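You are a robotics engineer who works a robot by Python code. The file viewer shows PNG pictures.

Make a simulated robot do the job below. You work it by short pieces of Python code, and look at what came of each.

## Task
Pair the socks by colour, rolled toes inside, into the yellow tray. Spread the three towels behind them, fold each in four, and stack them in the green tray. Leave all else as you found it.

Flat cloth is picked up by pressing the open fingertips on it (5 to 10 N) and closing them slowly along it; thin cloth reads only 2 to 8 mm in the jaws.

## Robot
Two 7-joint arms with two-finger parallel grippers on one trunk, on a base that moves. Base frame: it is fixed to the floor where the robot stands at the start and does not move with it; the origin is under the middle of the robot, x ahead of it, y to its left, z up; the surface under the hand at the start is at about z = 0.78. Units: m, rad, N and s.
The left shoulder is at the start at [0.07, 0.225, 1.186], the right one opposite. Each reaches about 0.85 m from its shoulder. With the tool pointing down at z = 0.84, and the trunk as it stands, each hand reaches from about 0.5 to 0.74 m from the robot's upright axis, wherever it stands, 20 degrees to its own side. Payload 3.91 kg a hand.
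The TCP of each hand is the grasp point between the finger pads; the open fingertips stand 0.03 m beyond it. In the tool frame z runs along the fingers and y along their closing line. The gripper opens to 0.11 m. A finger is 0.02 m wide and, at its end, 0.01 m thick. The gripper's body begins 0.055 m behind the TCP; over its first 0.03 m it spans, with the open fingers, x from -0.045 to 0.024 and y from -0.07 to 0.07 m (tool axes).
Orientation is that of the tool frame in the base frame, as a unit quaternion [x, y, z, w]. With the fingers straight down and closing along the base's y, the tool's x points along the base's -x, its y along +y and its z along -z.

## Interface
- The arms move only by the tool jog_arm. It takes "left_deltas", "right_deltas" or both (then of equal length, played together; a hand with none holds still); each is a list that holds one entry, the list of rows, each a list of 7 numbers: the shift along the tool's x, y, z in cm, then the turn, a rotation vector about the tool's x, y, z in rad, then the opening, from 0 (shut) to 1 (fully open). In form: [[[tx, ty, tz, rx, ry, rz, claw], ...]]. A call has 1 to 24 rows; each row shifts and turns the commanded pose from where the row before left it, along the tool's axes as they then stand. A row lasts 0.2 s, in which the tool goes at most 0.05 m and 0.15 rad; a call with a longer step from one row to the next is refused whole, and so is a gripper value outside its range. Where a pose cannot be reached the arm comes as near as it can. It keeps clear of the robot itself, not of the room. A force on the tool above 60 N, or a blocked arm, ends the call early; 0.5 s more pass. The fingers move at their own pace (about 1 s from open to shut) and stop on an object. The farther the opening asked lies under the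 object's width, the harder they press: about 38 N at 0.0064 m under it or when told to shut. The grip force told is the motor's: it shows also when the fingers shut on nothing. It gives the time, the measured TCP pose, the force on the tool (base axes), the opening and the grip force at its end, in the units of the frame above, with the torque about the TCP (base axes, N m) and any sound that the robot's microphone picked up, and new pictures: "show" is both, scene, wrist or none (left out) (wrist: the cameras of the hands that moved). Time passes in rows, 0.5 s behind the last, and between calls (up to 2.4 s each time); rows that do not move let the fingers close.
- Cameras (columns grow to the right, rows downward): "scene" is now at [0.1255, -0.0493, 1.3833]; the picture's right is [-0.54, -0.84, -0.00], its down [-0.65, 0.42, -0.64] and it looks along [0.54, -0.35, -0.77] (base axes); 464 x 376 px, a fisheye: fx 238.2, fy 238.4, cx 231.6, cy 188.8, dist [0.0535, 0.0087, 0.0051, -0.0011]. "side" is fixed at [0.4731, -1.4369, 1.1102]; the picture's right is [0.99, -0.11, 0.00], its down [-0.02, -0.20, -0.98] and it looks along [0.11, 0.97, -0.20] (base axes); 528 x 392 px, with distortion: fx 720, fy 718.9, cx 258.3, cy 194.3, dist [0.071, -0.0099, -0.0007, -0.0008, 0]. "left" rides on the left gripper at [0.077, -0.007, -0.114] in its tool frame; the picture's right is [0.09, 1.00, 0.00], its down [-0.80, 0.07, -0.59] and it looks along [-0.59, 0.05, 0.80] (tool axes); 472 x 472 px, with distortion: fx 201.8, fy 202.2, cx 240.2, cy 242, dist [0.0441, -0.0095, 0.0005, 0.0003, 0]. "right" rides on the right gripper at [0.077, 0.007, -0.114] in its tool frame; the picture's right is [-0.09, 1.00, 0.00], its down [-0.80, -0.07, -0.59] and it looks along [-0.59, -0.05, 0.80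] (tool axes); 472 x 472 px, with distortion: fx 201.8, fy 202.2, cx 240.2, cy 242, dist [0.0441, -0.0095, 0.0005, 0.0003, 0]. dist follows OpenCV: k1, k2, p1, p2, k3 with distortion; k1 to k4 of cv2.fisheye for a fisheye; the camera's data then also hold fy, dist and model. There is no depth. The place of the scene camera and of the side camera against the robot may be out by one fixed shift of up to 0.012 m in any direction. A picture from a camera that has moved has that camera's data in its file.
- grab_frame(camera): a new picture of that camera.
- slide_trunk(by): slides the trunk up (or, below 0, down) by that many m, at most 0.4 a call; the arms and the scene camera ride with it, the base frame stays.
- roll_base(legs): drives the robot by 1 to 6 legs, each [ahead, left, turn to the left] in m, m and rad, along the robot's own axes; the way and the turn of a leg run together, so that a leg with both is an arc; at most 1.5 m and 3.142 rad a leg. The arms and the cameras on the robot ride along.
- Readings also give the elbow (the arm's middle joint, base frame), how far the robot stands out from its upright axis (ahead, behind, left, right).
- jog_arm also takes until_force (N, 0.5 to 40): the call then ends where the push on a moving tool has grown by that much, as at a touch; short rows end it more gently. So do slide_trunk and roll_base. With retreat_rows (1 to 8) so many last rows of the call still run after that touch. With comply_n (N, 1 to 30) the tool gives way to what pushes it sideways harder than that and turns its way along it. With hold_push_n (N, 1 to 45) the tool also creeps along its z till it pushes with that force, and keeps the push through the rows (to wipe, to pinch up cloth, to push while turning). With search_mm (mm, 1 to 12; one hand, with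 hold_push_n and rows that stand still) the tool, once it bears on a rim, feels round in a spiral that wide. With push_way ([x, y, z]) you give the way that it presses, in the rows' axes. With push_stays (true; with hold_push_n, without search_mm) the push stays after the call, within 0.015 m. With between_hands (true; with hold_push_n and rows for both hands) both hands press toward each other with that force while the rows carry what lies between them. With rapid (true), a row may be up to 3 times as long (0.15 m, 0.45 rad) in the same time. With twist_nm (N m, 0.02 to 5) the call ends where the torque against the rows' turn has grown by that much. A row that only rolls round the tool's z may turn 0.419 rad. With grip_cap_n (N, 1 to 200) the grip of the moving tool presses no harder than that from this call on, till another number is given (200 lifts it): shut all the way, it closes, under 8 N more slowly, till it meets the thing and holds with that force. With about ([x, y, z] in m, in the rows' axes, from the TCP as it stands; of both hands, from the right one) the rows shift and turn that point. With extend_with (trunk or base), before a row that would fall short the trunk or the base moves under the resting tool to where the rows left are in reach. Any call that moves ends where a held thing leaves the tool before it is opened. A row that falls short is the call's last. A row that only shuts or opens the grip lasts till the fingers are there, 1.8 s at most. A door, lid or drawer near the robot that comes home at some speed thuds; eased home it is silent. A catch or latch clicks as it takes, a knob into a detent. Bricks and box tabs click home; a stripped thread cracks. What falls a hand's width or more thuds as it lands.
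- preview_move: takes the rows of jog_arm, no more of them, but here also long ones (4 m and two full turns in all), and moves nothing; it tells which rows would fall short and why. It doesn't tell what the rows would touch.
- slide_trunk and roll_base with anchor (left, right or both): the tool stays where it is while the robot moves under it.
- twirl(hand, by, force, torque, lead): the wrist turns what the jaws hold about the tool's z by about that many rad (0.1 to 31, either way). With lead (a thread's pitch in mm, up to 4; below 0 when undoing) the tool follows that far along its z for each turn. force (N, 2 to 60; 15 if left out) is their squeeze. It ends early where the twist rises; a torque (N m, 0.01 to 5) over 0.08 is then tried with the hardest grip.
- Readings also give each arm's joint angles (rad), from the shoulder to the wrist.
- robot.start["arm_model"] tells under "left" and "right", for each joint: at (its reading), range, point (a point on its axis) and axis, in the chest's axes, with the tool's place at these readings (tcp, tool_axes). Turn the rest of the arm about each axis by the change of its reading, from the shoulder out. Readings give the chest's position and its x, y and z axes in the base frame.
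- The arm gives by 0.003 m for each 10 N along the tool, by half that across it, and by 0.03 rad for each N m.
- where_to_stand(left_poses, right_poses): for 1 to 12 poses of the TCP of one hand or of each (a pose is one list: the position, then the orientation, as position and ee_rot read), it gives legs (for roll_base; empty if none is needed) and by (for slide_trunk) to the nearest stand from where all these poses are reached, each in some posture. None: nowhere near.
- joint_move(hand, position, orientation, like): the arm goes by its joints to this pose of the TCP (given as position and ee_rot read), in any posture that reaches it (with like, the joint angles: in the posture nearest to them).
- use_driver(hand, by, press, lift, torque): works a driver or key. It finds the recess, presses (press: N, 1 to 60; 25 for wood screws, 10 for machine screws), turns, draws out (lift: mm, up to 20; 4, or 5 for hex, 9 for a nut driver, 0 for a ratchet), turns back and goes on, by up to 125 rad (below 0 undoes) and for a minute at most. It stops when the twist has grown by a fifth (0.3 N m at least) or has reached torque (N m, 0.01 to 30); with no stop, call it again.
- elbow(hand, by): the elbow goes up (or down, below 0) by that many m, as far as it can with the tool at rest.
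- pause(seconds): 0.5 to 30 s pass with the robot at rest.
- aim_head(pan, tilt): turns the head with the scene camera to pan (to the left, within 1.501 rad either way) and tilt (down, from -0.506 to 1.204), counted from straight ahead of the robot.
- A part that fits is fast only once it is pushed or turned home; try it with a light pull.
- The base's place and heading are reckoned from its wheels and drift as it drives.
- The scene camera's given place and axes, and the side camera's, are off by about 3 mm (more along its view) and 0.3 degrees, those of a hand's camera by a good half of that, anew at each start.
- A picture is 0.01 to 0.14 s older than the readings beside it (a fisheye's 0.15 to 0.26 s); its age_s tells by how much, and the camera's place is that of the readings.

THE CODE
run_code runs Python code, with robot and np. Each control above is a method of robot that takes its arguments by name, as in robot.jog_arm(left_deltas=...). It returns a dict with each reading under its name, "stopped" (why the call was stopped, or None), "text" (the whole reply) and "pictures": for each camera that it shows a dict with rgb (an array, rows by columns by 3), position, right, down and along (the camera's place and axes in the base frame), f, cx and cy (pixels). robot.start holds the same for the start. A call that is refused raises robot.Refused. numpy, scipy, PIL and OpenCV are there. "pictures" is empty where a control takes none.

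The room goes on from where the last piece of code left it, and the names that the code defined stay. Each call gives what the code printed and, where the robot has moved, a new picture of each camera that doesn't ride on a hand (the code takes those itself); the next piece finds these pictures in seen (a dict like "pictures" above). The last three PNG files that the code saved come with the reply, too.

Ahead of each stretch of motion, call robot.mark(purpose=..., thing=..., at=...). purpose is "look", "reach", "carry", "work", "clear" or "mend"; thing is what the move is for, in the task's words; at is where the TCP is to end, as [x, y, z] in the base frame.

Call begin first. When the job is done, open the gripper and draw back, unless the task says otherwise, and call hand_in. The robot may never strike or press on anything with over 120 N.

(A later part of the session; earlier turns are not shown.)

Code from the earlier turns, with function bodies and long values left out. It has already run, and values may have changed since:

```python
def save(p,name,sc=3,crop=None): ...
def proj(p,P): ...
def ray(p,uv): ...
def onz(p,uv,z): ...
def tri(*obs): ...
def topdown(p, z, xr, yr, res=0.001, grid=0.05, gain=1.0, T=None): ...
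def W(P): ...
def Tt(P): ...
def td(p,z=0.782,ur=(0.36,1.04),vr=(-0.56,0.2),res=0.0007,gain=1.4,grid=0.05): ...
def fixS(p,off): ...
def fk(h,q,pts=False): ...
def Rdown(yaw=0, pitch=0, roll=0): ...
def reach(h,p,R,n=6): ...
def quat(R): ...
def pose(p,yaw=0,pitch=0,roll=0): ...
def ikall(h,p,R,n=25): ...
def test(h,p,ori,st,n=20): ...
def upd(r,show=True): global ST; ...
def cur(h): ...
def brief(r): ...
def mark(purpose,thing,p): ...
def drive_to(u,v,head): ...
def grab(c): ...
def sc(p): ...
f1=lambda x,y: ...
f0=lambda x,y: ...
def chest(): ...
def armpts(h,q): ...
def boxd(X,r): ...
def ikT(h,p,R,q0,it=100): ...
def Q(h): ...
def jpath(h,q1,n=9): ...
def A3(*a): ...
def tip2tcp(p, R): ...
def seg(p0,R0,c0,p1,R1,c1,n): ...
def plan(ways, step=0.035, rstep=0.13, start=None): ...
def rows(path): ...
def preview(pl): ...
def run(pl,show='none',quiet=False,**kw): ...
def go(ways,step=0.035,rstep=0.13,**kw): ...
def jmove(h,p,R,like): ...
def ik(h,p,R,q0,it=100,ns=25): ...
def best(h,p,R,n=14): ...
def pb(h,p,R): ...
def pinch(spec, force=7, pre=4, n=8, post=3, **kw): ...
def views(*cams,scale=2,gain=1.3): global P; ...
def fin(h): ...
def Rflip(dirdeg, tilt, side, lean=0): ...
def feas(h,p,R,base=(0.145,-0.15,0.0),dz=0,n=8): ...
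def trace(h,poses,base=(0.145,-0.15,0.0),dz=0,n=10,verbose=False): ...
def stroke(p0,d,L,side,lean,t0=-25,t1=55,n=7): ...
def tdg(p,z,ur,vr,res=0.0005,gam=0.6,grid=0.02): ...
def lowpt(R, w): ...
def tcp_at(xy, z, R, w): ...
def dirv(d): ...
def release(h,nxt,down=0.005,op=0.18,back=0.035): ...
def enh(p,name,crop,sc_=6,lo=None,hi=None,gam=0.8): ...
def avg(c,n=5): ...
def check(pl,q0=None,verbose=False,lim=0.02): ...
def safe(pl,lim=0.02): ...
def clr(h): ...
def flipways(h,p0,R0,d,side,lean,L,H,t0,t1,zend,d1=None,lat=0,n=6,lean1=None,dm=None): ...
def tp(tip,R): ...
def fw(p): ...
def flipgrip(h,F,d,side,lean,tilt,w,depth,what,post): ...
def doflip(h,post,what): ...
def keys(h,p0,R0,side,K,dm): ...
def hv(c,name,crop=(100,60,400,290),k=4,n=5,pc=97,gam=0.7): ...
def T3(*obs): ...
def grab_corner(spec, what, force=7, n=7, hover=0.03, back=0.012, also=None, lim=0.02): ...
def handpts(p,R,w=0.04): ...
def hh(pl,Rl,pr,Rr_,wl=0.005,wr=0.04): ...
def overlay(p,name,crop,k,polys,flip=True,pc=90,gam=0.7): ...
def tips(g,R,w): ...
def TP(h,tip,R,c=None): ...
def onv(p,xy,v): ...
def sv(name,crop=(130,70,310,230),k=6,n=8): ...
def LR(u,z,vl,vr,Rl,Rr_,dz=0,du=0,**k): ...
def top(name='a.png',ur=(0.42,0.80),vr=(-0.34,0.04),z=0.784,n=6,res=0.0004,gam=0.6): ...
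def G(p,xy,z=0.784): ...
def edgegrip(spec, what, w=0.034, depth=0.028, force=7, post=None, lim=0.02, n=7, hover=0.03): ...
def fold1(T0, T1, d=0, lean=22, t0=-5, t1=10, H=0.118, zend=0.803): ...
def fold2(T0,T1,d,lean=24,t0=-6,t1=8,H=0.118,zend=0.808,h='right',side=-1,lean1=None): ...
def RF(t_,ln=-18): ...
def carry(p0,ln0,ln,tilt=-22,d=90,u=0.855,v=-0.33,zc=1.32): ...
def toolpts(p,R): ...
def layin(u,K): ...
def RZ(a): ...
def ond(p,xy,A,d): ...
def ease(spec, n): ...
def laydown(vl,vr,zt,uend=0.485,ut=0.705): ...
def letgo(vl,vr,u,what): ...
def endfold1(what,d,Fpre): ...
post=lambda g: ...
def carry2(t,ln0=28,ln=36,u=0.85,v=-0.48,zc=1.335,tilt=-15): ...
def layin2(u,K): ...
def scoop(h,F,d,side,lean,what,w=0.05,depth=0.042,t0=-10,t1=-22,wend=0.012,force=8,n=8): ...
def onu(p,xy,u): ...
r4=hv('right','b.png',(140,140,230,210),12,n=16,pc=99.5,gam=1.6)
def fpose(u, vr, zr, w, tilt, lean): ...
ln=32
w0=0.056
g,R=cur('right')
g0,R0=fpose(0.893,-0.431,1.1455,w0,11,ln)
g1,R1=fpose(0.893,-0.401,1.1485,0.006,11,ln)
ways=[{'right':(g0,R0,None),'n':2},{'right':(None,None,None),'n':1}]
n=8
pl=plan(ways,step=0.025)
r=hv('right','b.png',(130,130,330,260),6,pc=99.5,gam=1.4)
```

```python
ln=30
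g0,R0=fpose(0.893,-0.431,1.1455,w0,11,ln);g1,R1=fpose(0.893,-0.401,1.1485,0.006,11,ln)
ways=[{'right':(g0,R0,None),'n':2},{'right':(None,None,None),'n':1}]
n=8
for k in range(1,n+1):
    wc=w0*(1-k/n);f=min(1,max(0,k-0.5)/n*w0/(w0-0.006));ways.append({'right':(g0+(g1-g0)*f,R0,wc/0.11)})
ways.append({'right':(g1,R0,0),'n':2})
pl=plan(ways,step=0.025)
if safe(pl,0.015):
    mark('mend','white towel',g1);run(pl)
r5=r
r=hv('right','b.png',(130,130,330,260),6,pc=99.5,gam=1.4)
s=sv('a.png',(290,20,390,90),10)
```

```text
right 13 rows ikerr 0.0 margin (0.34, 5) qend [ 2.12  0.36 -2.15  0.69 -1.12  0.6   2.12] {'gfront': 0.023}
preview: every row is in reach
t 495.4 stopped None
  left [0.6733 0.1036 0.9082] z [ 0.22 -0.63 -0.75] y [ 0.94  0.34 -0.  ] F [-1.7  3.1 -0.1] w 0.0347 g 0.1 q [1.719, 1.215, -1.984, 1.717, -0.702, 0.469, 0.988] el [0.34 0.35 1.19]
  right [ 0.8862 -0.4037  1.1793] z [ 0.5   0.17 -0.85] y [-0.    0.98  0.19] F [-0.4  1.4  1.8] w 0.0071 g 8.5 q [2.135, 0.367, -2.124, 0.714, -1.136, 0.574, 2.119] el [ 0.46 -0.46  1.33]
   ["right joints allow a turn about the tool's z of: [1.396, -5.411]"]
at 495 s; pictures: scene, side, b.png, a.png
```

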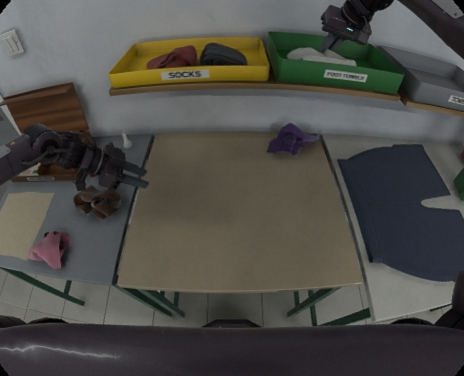

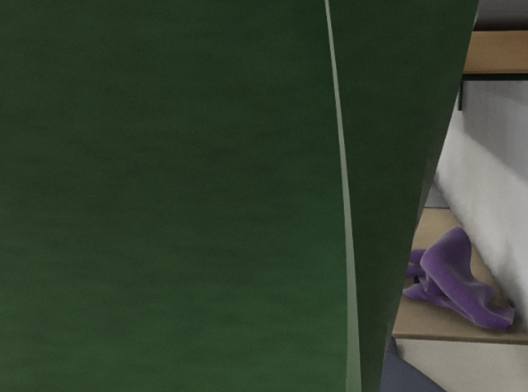

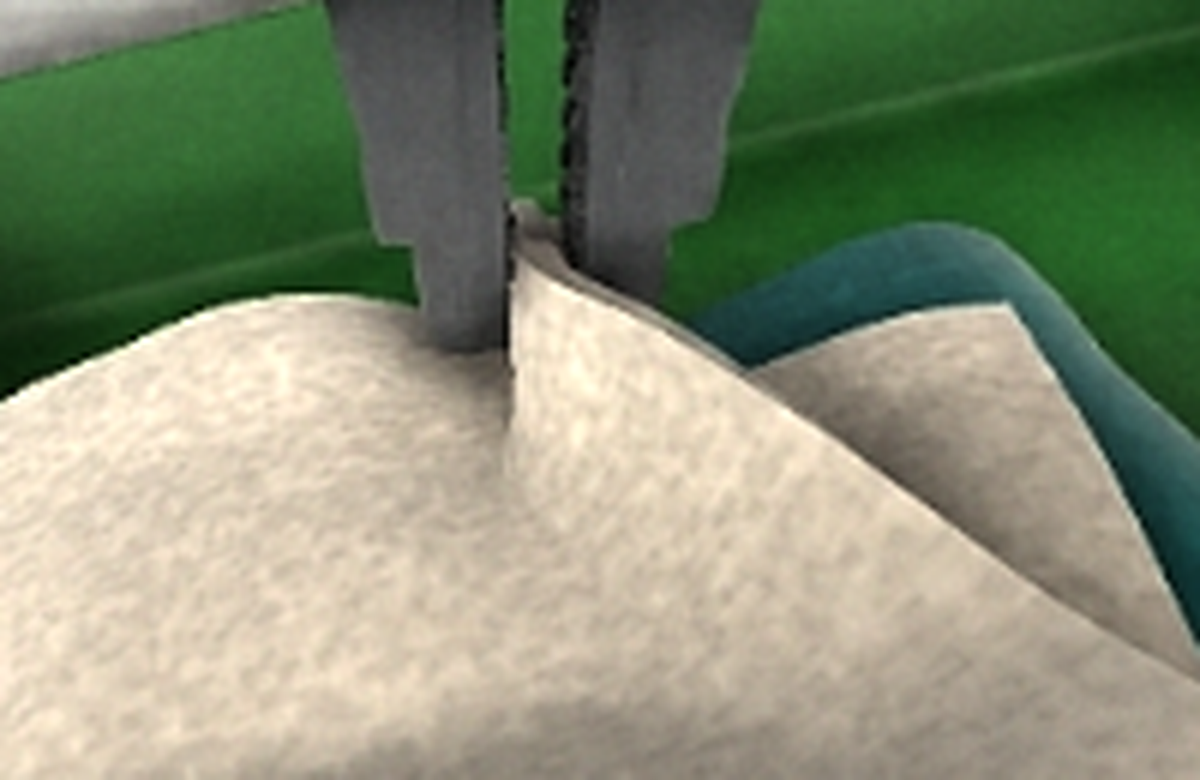

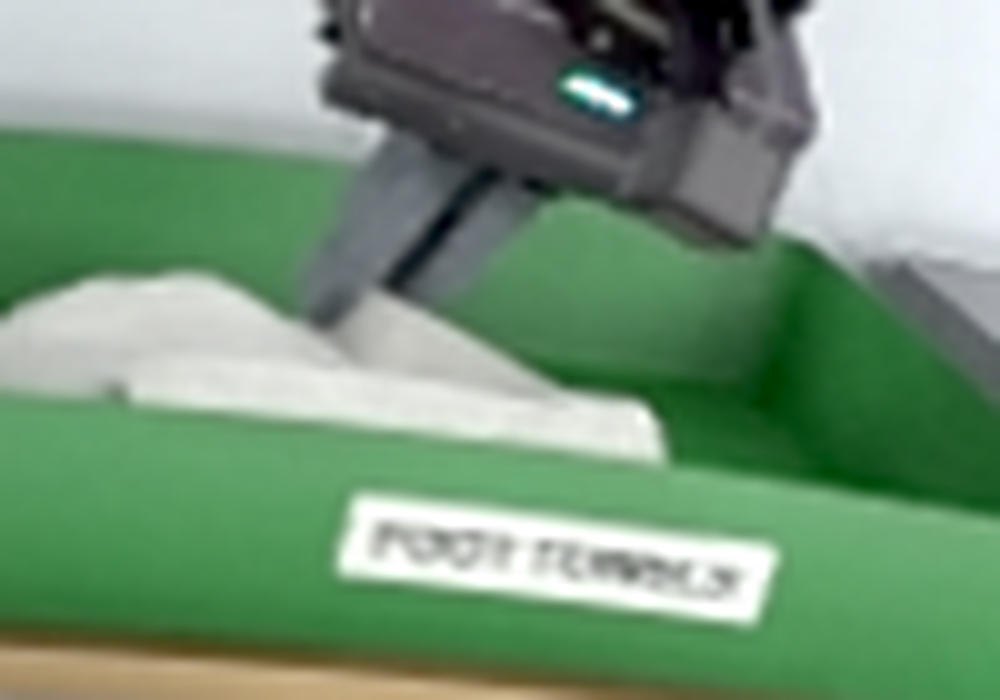

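```python
g,R=cur('right')
ga,Ra=fpose(0.888,-0.412,1.160,0.007,11,28);gb,Rb=fpose(0.878,-0.434,1.158,0.007,14,26)
pl=plan([{'right':(ga,Ra,0),'n':2},{'right':(gb,Rb,0),'n':3}],step=0.025)
if safe(pl,0.015):
    mark('mend','white towel',gb);run(pl)
r=hv('right','b.png',(110,130,370,280),4.5,pc=99.5,gam=1.4)
s=sv('a.png',(280,20,390,90),10)
```

```text
right 5 rows ikerr 0.0 margin (0.24, 3) qend [ 2.14  0.33 -2.32  0.56 -1.13  0.86  2.06] {'gfront': 0.031, 'gright': 0.049}
preview: every row is in reach
t 496.9 stopped None
  left [0.6734 0.1035 0.9083] z [ 0.22 -0.63 -0.75] y [ 0.94  0.34 -0.  ] F [-1.4  2.6  0.4] w 0.0347 g 0.1 q [1.719, 1.215, -1.984, 1.717, -0.702, 0.469, 0.988] el [0.34 0.35 1.19]
  right [ 0.8737 -0.4383  1.189 ] z [ 0.44  0.22 -0.87] y [0.   0.97 0.24] F [ 0.3  2.5 -0.8] w 0.0068 g 7.0 q [2.135, 0.33, -2.244, 0.541, -1.204, 0.801, 2.004] el [ 0.47 -0.45  1.33]
   ["right joints allow a turn about the tool's z of: [1.222, -5.411]"]
at 497 s; pictures: scene, side, b.png, a.png
```

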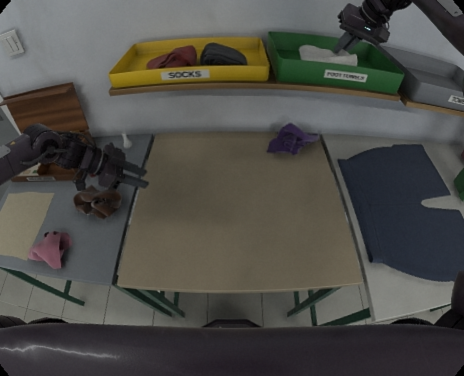

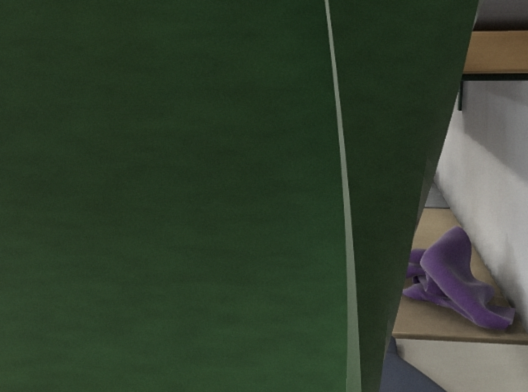

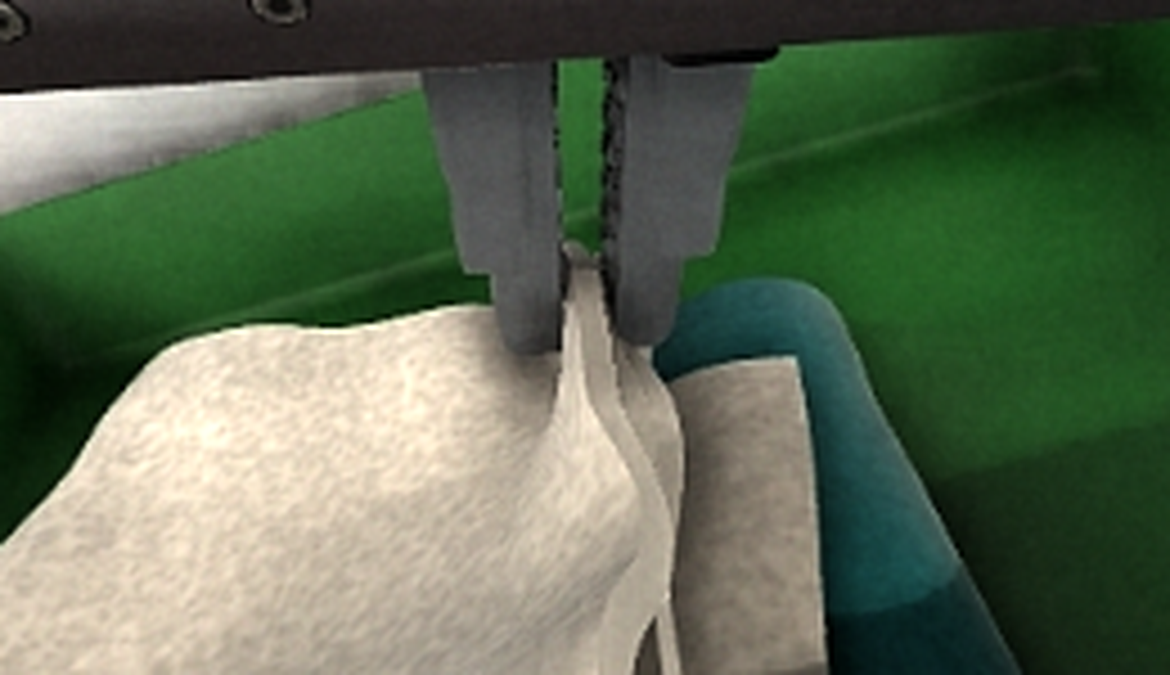

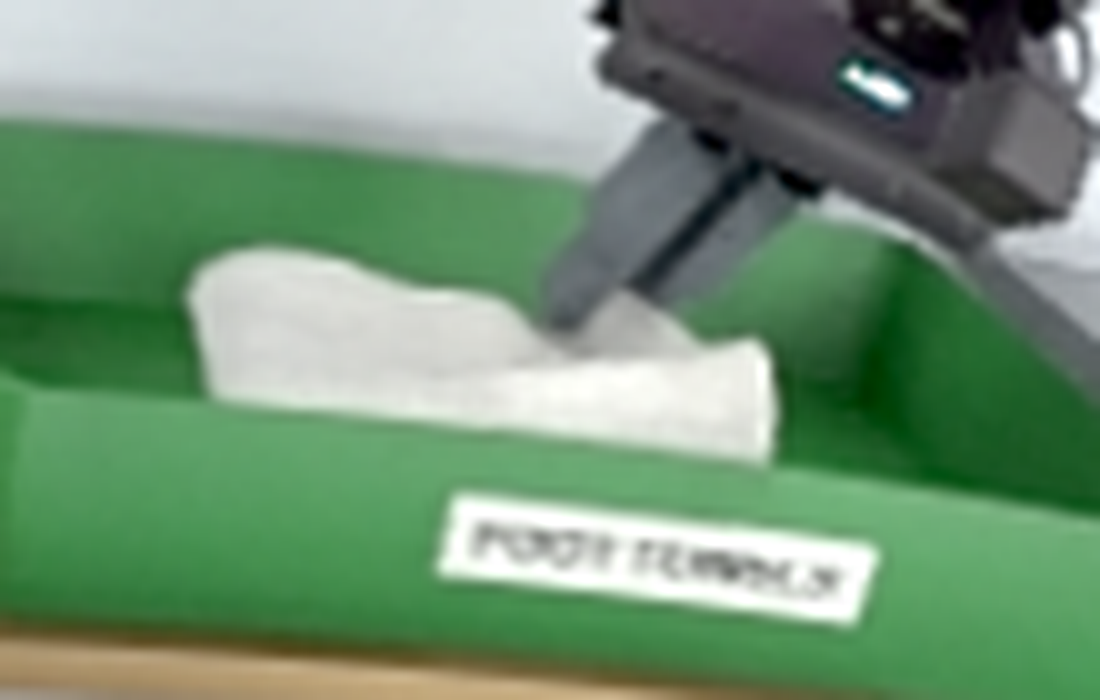

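```python
print(G(r,(795,357),1.147),G(r,(652,348),1.147))
w=0.028
ga,Ra=fpose(0.880,-0.456,1.160,w,12,27);gb,Rb=fpose(0.880,-0.474,1.166,w,10,28);gc,Rc=fpose(0.872,-0.484,1.19,w,6,30)
ways=[{'right':(ga,Ra,w/0.11),'n':3},{'right':(gb,Rb,None),'n':2},{'right':(gc,Rc,None),'n':2},{**TP('right',(0.83,-0.44,1.25),Rflip(-90,-4,1,33),0.032/0.11),'n':3}]
pl=plan(ways,step=0.03)
if safe(pl,0.015):
    mark('clear','white towel',pl['right'][-1][0]);run(pl)
s=sv('a.png',(270,10,400,100),8)
r=hv('right','b.png',(130,40,400,240),4,pc=99.5,gam=1.4)
tdg(r,1.155,(0.75,0.97),(-0.54,-0.26),0.0003,0.9).save('c.png')
```

```text
[ 0.8766 -0.466   1.147 ] [ 0.8893 -0.4421  1.147 ]
right 10 rows ikerr 0.0 margin (0.2, 5) qend [ 2.47  0.44 -2.28  1.02 -1.26  0.5   2.08] {'gfront': 0.041, 'gright': 0.04}
preview: every row is in reach
t 500.5 stopped None
  left [0.6732 0.1036 0.9083] z [ 0.22 -0.63 -0.75] y [ 0.94  0.34 -0.  ] F [-2.1 -0.2 -0.3] w 0.0347 g 0.0 q [1.721, 1.215, -1.984, 1.716, -0.703, 0.469, 0.99] el [0.34 0.35 1.19]
  right [ 0.813  -0.4376  1.2749] z [ 0.55 -0.06 -0.83] y [-0.    1.   -0.07] F [-1.3  0.5 -1. ] w 0.0319 g 0.1 q [2.464, 0.452, -2.225, 1.021, -1.3, 0.456, 2.068] el [ 0.4  -0.49  1.39]
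   ["right joints allow a turn about the tool's z of: [1.047, -5.236]"]
at 501 s; pictures: scene, side, a.png, b.png, c.png
```

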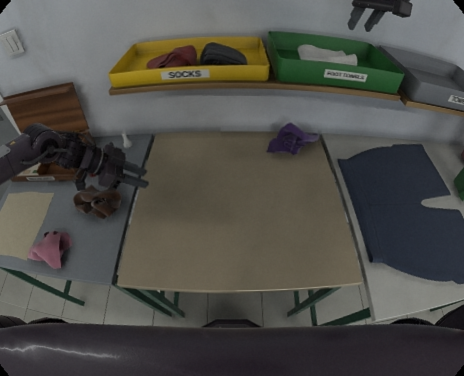

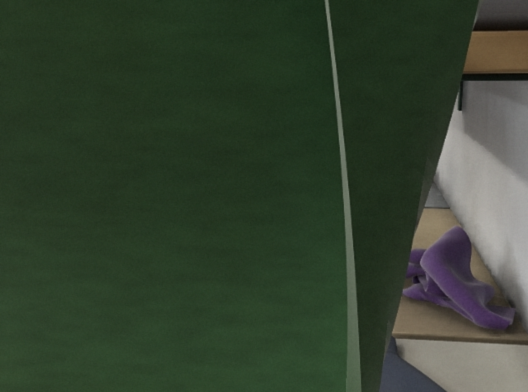

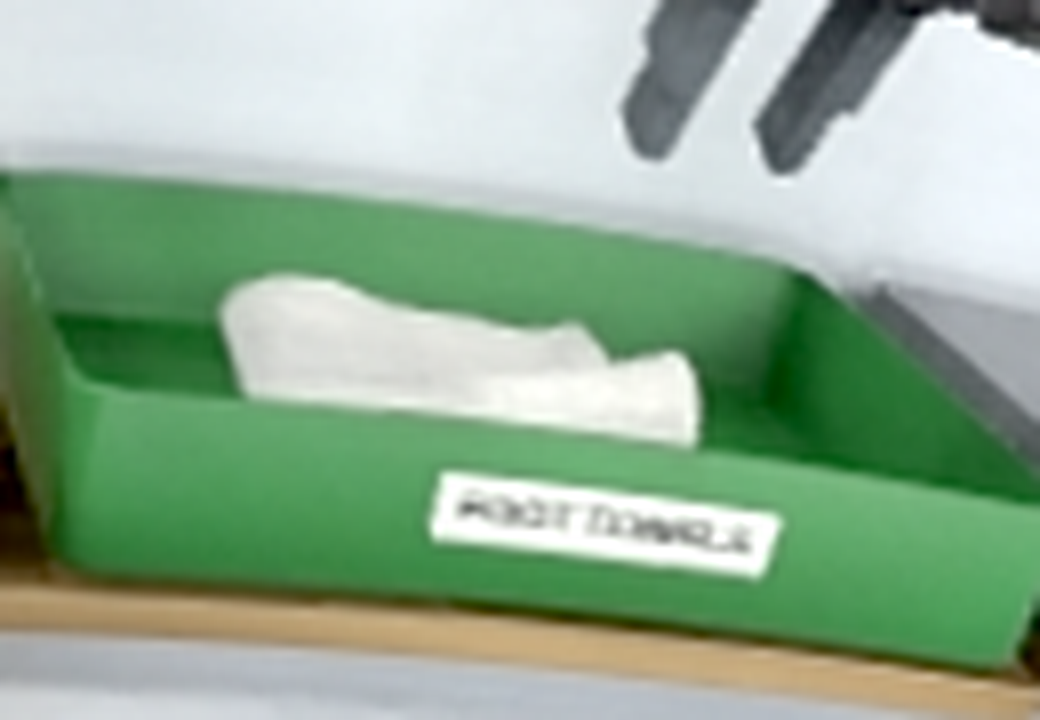

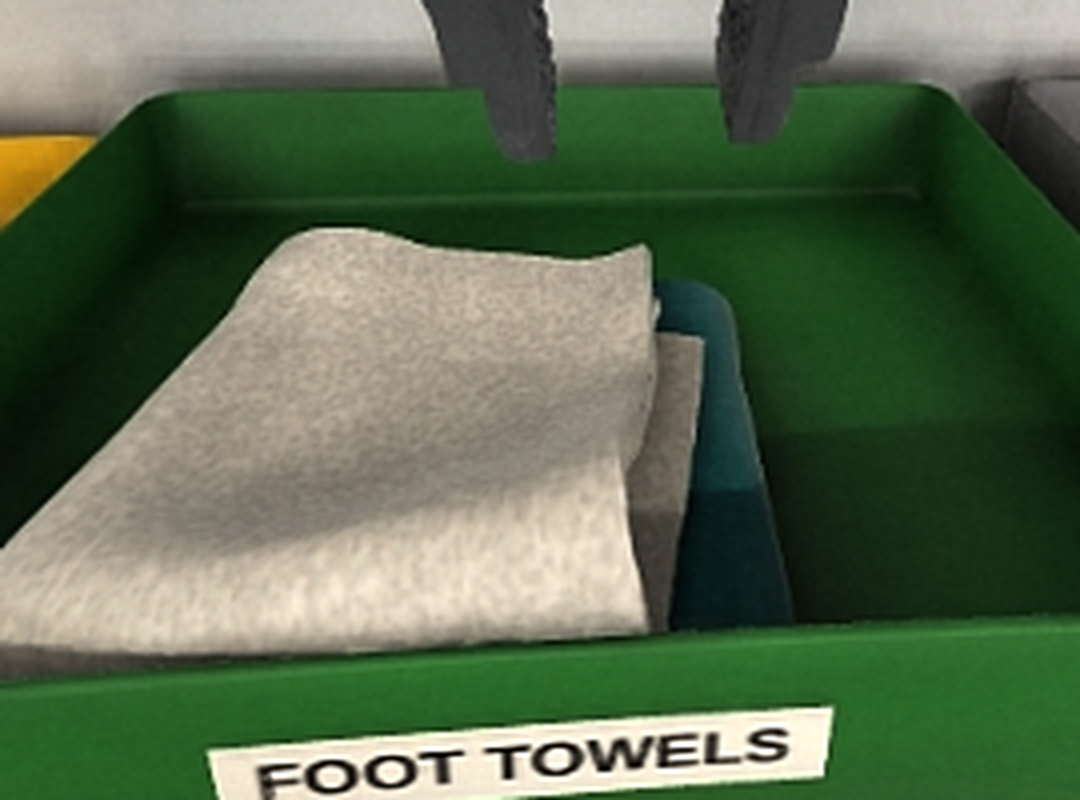

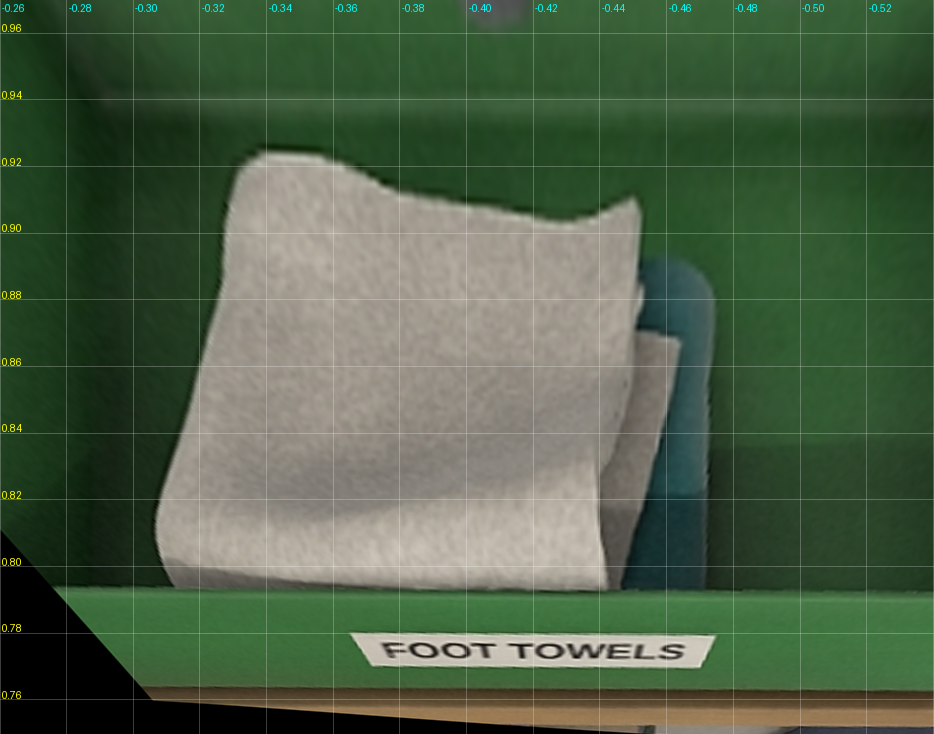

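```python
print('c1',T3((s,(578,322)),(r,(645,243))),'tube',T3((s,(680,352)),(r,(622,450))),'loop',T3((s,(290,273)),(r,(335,228))))
import linecache
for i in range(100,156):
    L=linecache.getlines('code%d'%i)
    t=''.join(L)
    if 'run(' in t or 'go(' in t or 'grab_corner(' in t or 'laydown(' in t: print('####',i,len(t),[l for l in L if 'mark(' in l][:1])
```

```text
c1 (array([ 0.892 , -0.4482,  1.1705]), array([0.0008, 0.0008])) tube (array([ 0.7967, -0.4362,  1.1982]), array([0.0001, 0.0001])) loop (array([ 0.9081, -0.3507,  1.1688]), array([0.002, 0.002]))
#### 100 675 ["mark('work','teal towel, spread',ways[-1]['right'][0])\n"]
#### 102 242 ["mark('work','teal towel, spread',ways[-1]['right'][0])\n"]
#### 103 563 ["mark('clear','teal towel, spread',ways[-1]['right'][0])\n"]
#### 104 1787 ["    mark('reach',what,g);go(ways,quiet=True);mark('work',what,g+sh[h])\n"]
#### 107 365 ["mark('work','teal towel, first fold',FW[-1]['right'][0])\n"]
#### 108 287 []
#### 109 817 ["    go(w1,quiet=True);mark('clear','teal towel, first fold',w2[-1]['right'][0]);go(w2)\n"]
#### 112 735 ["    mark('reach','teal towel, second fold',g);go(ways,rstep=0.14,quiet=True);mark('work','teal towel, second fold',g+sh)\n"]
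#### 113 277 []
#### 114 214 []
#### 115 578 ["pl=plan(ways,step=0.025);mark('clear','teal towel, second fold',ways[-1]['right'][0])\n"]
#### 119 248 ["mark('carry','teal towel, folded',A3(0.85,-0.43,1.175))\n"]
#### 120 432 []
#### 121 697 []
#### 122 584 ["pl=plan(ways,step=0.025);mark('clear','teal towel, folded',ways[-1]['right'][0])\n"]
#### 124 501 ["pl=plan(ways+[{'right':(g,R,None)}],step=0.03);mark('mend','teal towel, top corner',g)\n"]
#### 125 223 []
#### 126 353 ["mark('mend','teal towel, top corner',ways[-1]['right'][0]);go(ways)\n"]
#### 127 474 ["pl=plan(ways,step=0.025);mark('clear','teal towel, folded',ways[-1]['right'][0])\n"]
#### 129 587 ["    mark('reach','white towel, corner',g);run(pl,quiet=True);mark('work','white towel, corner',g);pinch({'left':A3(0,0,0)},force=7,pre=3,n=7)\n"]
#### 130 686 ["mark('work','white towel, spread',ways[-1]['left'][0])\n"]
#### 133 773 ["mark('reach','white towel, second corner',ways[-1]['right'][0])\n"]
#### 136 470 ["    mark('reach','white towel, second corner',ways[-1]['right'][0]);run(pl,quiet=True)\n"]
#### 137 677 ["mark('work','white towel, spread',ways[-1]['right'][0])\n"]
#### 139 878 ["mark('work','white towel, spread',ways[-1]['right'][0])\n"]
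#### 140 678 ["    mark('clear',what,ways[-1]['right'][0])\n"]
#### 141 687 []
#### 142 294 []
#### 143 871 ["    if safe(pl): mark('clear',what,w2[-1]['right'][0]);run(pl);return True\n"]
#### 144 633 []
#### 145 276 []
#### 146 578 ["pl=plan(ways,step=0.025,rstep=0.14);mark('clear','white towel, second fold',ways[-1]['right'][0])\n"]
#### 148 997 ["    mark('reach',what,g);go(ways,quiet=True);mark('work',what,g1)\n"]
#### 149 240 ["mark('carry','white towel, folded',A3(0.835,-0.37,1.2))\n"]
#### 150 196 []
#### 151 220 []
at 501 s; pictures: none, as the robot has not moved
```

```python
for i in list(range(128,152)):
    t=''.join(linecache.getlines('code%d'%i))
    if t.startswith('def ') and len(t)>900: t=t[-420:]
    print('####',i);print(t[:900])
s=sv('a.png',(250,105,340,170),12,n=16)
p=avg('side',8);a=p['rgb'][210:345,395:528];save((np.clip(a/np.percentile(a,95),0,1)**0.7*255).astype(np.uint8),'b.png',7);p['px']=lambda x,y:(395+x/7-0.5,210+y/7-0.5);sd=p
```

```text
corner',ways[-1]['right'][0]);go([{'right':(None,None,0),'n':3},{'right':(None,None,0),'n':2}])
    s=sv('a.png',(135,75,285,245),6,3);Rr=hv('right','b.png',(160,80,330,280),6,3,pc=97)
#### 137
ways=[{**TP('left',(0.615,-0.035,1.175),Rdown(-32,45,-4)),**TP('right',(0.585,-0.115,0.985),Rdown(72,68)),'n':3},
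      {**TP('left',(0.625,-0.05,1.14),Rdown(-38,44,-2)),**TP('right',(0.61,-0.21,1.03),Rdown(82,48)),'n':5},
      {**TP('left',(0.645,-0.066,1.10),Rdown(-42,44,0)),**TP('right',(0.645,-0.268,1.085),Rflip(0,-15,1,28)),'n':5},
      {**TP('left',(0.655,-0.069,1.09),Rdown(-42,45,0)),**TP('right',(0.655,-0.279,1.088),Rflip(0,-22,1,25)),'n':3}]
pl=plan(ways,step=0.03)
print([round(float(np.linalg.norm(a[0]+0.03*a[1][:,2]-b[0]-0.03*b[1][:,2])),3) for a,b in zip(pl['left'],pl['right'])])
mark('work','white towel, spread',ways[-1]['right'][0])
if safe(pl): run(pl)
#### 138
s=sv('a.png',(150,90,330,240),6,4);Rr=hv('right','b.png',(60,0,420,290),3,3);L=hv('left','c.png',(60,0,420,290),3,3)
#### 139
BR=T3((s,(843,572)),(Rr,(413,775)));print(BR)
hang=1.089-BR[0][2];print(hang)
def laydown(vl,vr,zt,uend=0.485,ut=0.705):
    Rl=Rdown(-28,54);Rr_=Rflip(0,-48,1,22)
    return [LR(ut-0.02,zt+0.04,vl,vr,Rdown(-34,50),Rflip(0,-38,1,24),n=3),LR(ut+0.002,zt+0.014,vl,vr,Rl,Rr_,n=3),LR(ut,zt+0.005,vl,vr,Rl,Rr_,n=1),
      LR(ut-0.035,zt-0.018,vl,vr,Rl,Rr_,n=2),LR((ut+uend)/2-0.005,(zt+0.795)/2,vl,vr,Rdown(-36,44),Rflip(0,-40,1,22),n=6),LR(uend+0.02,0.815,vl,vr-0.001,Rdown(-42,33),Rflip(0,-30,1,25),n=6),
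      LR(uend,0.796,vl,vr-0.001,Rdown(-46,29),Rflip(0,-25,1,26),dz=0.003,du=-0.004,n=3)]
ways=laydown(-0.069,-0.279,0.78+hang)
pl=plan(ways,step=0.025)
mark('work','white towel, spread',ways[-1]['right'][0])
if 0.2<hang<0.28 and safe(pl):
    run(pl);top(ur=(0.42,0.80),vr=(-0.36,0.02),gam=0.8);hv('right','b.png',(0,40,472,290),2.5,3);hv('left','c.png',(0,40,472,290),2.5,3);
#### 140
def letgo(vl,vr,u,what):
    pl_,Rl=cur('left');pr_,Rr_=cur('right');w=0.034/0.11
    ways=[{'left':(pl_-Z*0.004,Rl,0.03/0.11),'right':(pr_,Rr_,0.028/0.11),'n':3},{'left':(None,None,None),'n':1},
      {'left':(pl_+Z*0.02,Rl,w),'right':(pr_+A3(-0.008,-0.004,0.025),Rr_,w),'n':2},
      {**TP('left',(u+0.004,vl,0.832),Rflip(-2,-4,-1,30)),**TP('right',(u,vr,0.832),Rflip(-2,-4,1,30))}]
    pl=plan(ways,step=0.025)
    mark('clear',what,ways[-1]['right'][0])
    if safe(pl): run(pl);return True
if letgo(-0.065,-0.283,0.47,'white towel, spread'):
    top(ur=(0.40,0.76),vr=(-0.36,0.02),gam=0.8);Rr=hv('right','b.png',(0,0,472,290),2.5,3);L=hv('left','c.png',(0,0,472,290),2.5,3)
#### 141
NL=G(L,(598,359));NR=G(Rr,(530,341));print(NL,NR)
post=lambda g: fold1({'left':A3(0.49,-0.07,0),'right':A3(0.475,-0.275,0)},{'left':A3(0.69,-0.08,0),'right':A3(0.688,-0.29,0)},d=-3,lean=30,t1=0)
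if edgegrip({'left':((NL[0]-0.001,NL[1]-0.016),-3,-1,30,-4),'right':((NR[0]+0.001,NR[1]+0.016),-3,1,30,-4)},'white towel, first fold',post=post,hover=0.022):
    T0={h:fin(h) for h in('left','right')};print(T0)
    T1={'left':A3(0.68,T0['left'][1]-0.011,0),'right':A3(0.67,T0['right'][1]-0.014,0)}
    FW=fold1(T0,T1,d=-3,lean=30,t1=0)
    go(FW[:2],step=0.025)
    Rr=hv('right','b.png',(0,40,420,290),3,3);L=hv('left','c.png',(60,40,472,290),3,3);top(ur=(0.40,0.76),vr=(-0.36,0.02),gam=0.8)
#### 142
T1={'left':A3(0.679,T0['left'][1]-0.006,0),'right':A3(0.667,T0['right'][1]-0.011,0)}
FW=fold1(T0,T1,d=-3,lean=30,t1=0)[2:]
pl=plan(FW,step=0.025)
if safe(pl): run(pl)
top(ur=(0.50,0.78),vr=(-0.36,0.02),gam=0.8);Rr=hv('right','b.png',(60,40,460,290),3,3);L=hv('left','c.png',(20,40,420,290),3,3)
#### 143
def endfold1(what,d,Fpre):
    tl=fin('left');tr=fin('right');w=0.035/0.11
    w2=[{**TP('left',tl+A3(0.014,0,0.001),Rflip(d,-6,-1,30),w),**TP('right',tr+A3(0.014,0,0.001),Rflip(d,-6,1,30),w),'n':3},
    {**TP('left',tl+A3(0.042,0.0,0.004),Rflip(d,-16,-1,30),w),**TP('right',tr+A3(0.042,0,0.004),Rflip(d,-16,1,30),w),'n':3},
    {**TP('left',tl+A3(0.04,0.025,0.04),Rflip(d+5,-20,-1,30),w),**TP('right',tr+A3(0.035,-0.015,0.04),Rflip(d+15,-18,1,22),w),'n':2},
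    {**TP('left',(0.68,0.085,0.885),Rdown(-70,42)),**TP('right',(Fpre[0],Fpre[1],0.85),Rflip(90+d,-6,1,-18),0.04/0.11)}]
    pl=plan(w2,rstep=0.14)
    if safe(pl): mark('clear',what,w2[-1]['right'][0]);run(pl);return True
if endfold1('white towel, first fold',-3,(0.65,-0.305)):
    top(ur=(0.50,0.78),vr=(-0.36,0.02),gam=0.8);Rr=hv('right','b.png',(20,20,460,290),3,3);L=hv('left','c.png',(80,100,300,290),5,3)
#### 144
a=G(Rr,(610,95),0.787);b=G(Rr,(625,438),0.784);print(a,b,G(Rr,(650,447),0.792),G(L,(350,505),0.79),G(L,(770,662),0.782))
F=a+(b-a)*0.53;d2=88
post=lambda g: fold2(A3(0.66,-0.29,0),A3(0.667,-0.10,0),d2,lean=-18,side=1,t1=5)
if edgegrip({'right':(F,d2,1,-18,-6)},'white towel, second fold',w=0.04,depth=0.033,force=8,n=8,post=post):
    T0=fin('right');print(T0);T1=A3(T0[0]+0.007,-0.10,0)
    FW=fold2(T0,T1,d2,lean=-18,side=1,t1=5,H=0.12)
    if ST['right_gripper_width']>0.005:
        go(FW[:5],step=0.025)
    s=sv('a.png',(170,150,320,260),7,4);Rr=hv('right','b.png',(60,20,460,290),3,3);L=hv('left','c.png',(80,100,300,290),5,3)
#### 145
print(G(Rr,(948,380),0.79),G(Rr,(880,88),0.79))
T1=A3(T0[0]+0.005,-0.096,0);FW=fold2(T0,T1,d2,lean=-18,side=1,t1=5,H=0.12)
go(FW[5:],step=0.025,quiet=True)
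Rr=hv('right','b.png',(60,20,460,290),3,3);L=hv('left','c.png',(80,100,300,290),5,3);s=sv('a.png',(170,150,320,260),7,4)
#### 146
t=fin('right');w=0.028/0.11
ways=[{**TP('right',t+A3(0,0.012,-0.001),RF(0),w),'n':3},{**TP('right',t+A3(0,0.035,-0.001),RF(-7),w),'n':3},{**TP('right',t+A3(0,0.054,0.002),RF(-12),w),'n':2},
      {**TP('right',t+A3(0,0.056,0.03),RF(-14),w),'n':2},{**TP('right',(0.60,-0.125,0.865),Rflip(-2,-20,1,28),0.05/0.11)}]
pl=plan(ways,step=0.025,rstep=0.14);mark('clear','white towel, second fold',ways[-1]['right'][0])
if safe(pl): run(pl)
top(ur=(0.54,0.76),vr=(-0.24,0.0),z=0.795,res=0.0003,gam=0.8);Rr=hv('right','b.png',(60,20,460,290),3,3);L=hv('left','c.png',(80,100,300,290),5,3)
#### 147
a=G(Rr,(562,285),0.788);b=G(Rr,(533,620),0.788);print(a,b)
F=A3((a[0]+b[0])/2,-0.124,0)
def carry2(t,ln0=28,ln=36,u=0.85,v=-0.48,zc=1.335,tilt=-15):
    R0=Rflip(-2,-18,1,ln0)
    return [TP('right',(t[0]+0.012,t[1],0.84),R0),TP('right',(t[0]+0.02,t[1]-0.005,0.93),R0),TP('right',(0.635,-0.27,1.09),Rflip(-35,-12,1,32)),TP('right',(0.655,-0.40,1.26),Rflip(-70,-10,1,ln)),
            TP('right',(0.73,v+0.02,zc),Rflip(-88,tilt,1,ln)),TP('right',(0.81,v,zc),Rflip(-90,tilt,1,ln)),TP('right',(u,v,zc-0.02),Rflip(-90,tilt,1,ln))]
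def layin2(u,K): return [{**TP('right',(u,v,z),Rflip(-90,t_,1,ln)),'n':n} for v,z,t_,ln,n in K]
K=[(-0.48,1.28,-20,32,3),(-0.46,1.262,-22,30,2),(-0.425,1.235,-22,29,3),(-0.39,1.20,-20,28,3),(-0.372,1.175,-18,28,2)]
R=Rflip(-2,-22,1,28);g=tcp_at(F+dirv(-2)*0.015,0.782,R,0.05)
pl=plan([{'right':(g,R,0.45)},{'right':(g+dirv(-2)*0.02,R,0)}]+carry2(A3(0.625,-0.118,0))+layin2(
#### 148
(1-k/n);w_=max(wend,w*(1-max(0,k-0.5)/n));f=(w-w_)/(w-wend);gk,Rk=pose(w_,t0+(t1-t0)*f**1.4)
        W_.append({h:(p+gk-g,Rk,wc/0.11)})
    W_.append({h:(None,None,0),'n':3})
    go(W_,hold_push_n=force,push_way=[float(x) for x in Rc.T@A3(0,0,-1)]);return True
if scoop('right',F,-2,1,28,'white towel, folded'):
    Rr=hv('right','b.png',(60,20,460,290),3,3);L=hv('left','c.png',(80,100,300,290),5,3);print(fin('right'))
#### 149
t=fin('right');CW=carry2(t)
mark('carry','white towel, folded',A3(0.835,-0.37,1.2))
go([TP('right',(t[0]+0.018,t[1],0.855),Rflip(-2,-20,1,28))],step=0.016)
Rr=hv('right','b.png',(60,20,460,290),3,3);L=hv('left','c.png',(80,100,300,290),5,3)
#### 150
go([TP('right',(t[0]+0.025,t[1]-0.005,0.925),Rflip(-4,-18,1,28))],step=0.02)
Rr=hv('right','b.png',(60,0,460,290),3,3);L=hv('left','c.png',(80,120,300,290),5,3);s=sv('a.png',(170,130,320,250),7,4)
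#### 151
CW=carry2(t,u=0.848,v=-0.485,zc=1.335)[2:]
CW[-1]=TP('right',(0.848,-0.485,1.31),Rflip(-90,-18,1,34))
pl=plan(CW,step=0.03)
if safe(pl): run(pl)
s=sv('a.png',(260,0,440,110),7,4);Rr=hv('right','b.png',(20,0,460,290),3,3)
at 501 s; pictures: a.png, b.png
```

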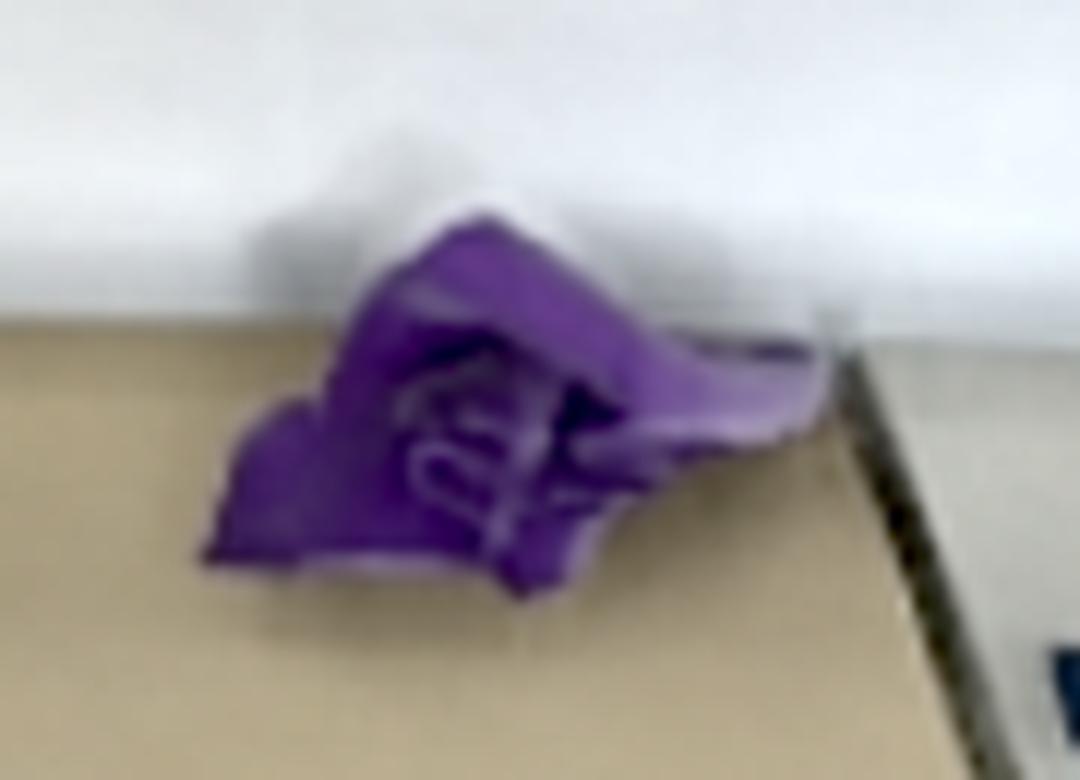

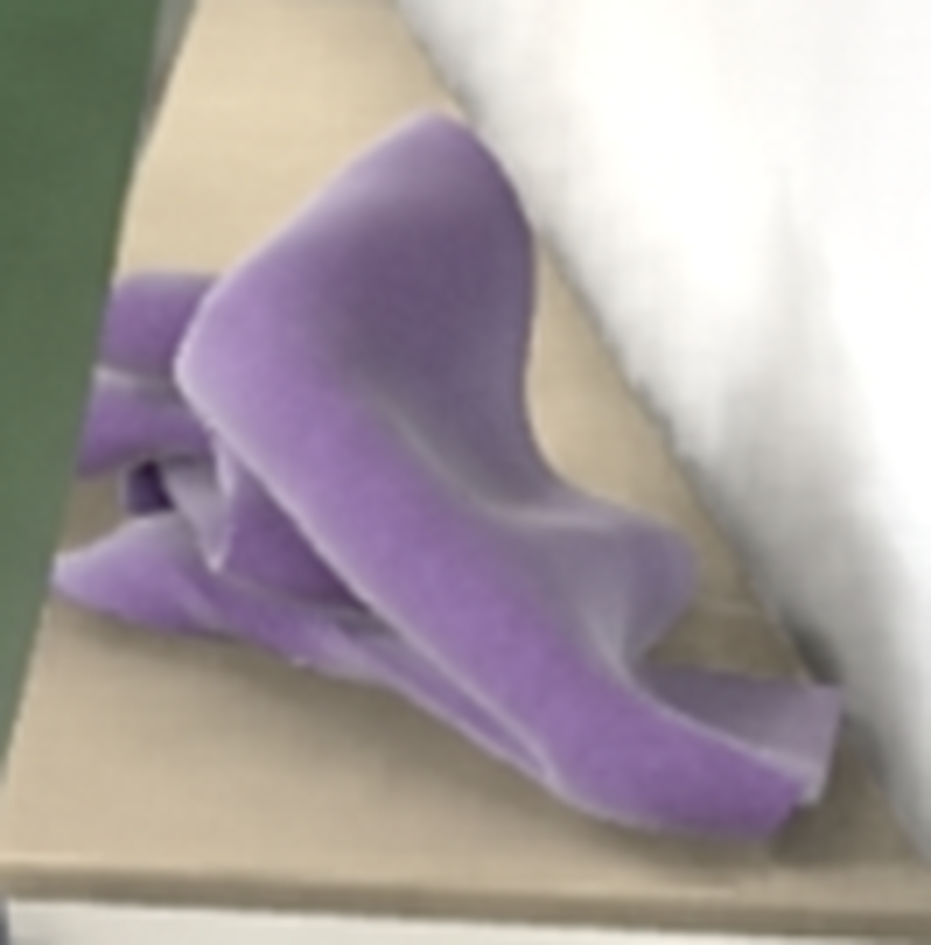

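```python
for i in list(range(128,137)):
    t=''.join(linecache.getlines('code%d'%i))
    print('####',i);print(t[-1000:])
L=hv('left','c.png',(150,100,330,290),5,8)
```

```text
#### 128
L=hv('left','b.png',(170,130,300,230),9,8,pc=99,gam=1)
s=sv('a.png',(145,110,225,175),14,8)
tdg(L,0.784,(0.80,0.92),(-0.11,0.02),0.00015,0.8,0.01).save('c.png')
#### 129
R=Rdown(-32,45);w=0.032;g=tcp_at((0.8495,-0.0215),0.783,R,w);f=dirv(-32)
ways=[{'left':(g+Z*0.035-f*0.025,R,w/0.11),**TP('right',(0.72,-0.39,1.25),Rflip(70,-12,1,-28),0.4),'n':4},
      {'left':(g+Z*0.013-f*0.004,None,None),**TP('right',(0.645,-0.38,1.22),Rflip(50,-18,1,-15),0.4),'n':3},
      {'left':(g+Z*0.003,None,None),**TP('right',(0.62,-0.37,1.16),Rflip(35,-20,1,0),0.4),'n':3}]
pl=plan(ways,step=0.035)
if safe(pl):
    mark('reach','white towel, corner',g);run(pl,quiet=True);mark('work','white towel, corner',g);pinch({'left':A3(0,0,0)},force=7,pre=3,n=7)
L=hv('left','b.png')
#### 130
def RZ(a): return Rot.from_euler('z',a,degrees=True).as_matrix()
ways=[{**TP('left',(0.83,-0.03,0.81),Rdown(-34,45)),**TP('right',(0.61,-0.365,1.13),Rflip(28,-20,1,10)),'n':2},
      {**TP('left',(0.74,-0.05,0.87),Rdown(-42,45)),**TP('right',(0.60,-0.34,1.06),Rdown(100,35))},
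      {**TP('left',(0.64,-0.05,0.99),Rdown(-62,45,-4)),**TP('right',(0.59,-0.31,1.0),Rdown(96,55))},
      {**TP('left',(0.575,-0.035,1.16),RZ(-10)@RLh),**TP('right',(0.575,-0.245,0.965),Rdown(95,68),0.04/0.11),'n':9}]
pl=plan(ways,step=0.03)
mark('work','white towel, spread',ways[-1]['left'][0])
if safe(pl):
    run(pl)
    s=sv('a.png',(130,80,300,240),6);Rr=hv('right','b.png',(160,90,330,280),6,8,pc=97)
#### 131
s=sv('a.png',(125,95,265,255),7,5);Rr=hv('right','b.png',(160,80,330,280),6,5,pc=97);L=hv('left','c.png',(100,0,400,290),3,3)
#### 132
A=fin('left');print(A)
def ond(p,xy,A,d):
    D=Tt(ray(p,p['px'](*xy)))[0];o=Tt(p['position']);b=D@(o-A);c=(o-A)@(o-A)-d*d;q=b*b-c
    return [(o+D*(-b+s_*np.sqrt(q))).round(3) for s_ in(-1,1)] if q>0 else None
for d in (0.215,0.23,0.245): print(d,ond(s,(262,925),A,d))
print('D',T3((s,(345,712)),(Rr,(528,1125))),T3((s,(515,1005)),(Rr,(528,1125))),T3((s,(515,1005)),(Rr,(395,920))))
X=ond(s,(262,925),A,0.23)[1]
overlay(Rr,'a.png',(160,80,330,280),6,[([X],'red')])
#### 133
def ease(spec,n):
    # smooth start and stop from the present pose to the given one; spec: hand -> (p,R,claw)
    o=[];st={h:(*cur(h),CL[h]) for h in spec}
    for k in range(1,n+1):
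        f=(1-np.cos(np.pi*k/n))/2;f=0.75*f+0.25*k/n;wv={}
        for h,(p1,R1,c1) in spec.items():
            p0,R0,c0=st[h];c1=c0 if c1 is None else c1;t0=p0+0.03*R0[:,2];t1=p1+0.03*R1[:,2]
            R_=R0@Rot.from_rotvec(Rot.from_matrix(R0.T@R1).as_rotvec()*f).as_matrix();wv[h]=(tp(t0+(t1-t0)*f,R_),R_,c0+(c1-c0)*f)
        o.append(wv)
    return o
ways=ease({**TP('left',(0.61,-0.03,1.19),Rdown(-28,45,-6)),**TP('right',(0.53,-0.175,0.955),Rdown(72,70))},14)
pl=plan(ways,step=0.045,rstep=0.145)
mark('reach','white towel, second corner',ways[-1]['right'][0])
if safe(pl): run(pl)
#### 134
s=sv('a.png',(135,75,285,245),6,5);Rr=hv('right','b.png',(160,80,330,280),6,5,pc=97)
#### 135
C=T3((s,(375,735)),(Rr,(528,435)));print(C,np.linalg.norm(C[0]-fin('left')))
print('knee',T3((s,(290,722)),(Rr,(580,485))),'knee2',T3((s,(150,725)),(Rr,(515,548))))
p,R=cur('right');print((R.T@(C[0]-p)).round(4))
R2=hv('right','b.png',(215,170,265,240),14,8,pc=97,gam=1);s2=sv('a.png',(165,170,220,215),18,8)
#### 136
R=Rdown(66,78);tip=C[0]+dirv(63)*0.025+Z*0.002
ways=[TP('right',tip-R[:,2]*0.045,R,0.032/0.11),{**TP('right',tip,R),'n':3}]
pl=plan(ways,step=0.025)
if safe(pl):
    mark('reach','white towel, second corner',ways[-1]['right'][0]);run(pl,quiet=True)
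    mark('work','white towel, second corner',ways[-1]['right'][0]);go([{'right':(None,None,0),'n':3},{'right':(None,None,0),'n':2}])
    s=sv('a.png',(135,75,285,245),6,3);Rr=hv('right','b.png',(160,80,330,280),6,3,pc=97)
at 501 s; pictures: c.png
```

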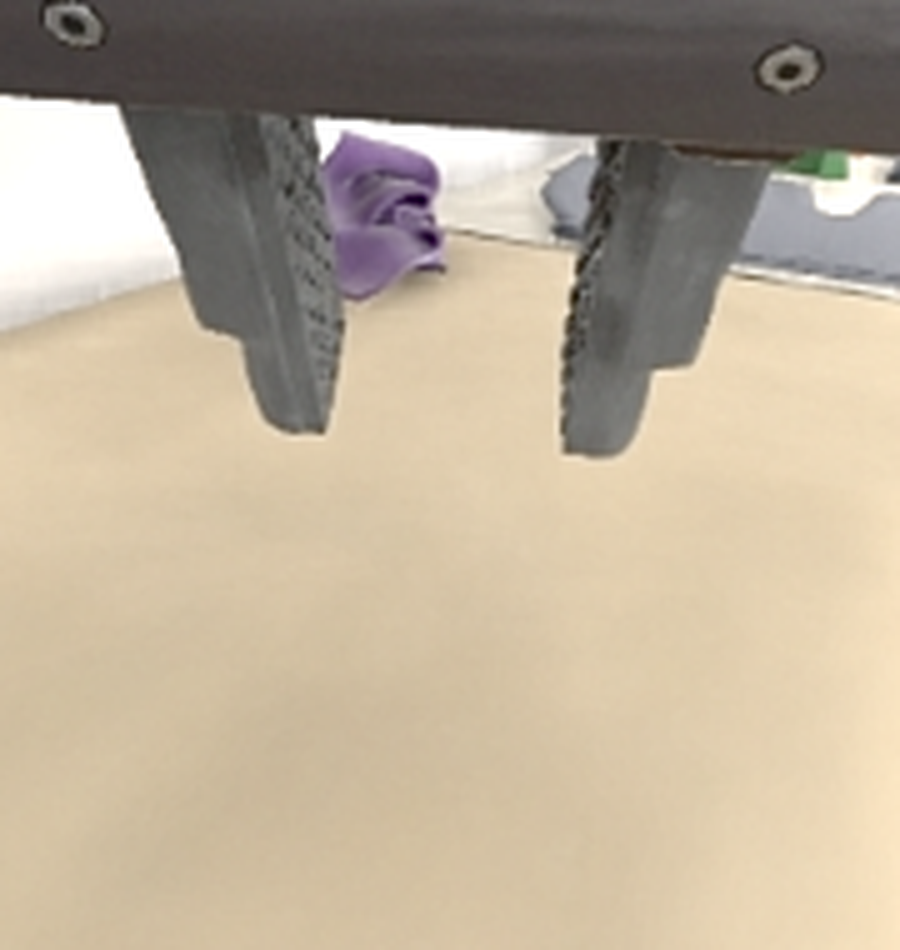

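```python
print(T3((s,(200,560)),(L,(340,297))),G(s,(200,560),0.782),G(s,(525,600),0.782))
def toway(tip,R):
    return [TP('right',(0.74,-0.42,1.26),Rflip(-90,-4,1,34)),TP('right',(0.67,-0.39,1.21),Rdown(0,36)),TP('right',(0.66,-0.35,1.06),Rdown(-2,42)),TP('right',(0.72,-0.31,0.92),Rdown(-6,46)),TP('right',tip,R)]
for yaw,pit in [(-30,50),(-20,48),(-10,47),(0,47),(-10,42)]:
    R=Rdown(yaw,pit);g=tcp_at((0.90,-0.292),0.783,R,0.032)
    pl=plan(toway((0.82,-0.285,0.85),R)+[{'right':(g,R,None)}],step=0.045)
    print(yaw,pit,check(pl,lim=0.02))
```

```text
(array([ 0.898 , -0.2789,  0.779 ]), array([0.0026, 0.0026])) [ 0.8912 -0.2784  0.782 ] [ 0.8762 -0.3762  0.782 ]
right 21 rows ikerr 0.0002 margin (0.12, 5) qend [ 1.04  0.18 -1.28  0.82 -0.33 -1.08  1.83] {'shelf': 0.043, 'table': 0.016}
-30 50 True
right 20 rows ikerr 0.0002 margin (0.12, 5) qend [ 1.03  0.28 -1.26  0.94 -0.37 -0.95  1.74] {'table': 0.022}
-20 48 True
right 20 rows ikerr 0.0002 margin (0.12, 5) qend [ 1.01  0.36 -1.24  1.01 -0.39 -0.82  1.63] {'table': 0.024}
-10 47 True
right 20 rows ikerr 0.0001 margin (0.12, 5) qend [ 1.03  0.43 -1.27  1.05 -0.41 -0.65  1.55] {'table': 0.024}
0 47 True
right 20 rows ikerr 0.0001 margin (0.12, 5) qend [ 1.05  0.32 -1.19  0.93 -0.54 -0.79  1.67] {'shelf': 0.034, 'table': 0.037}
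-10 42 True
at 501 s; pictures: none, as the robot has not moved
```

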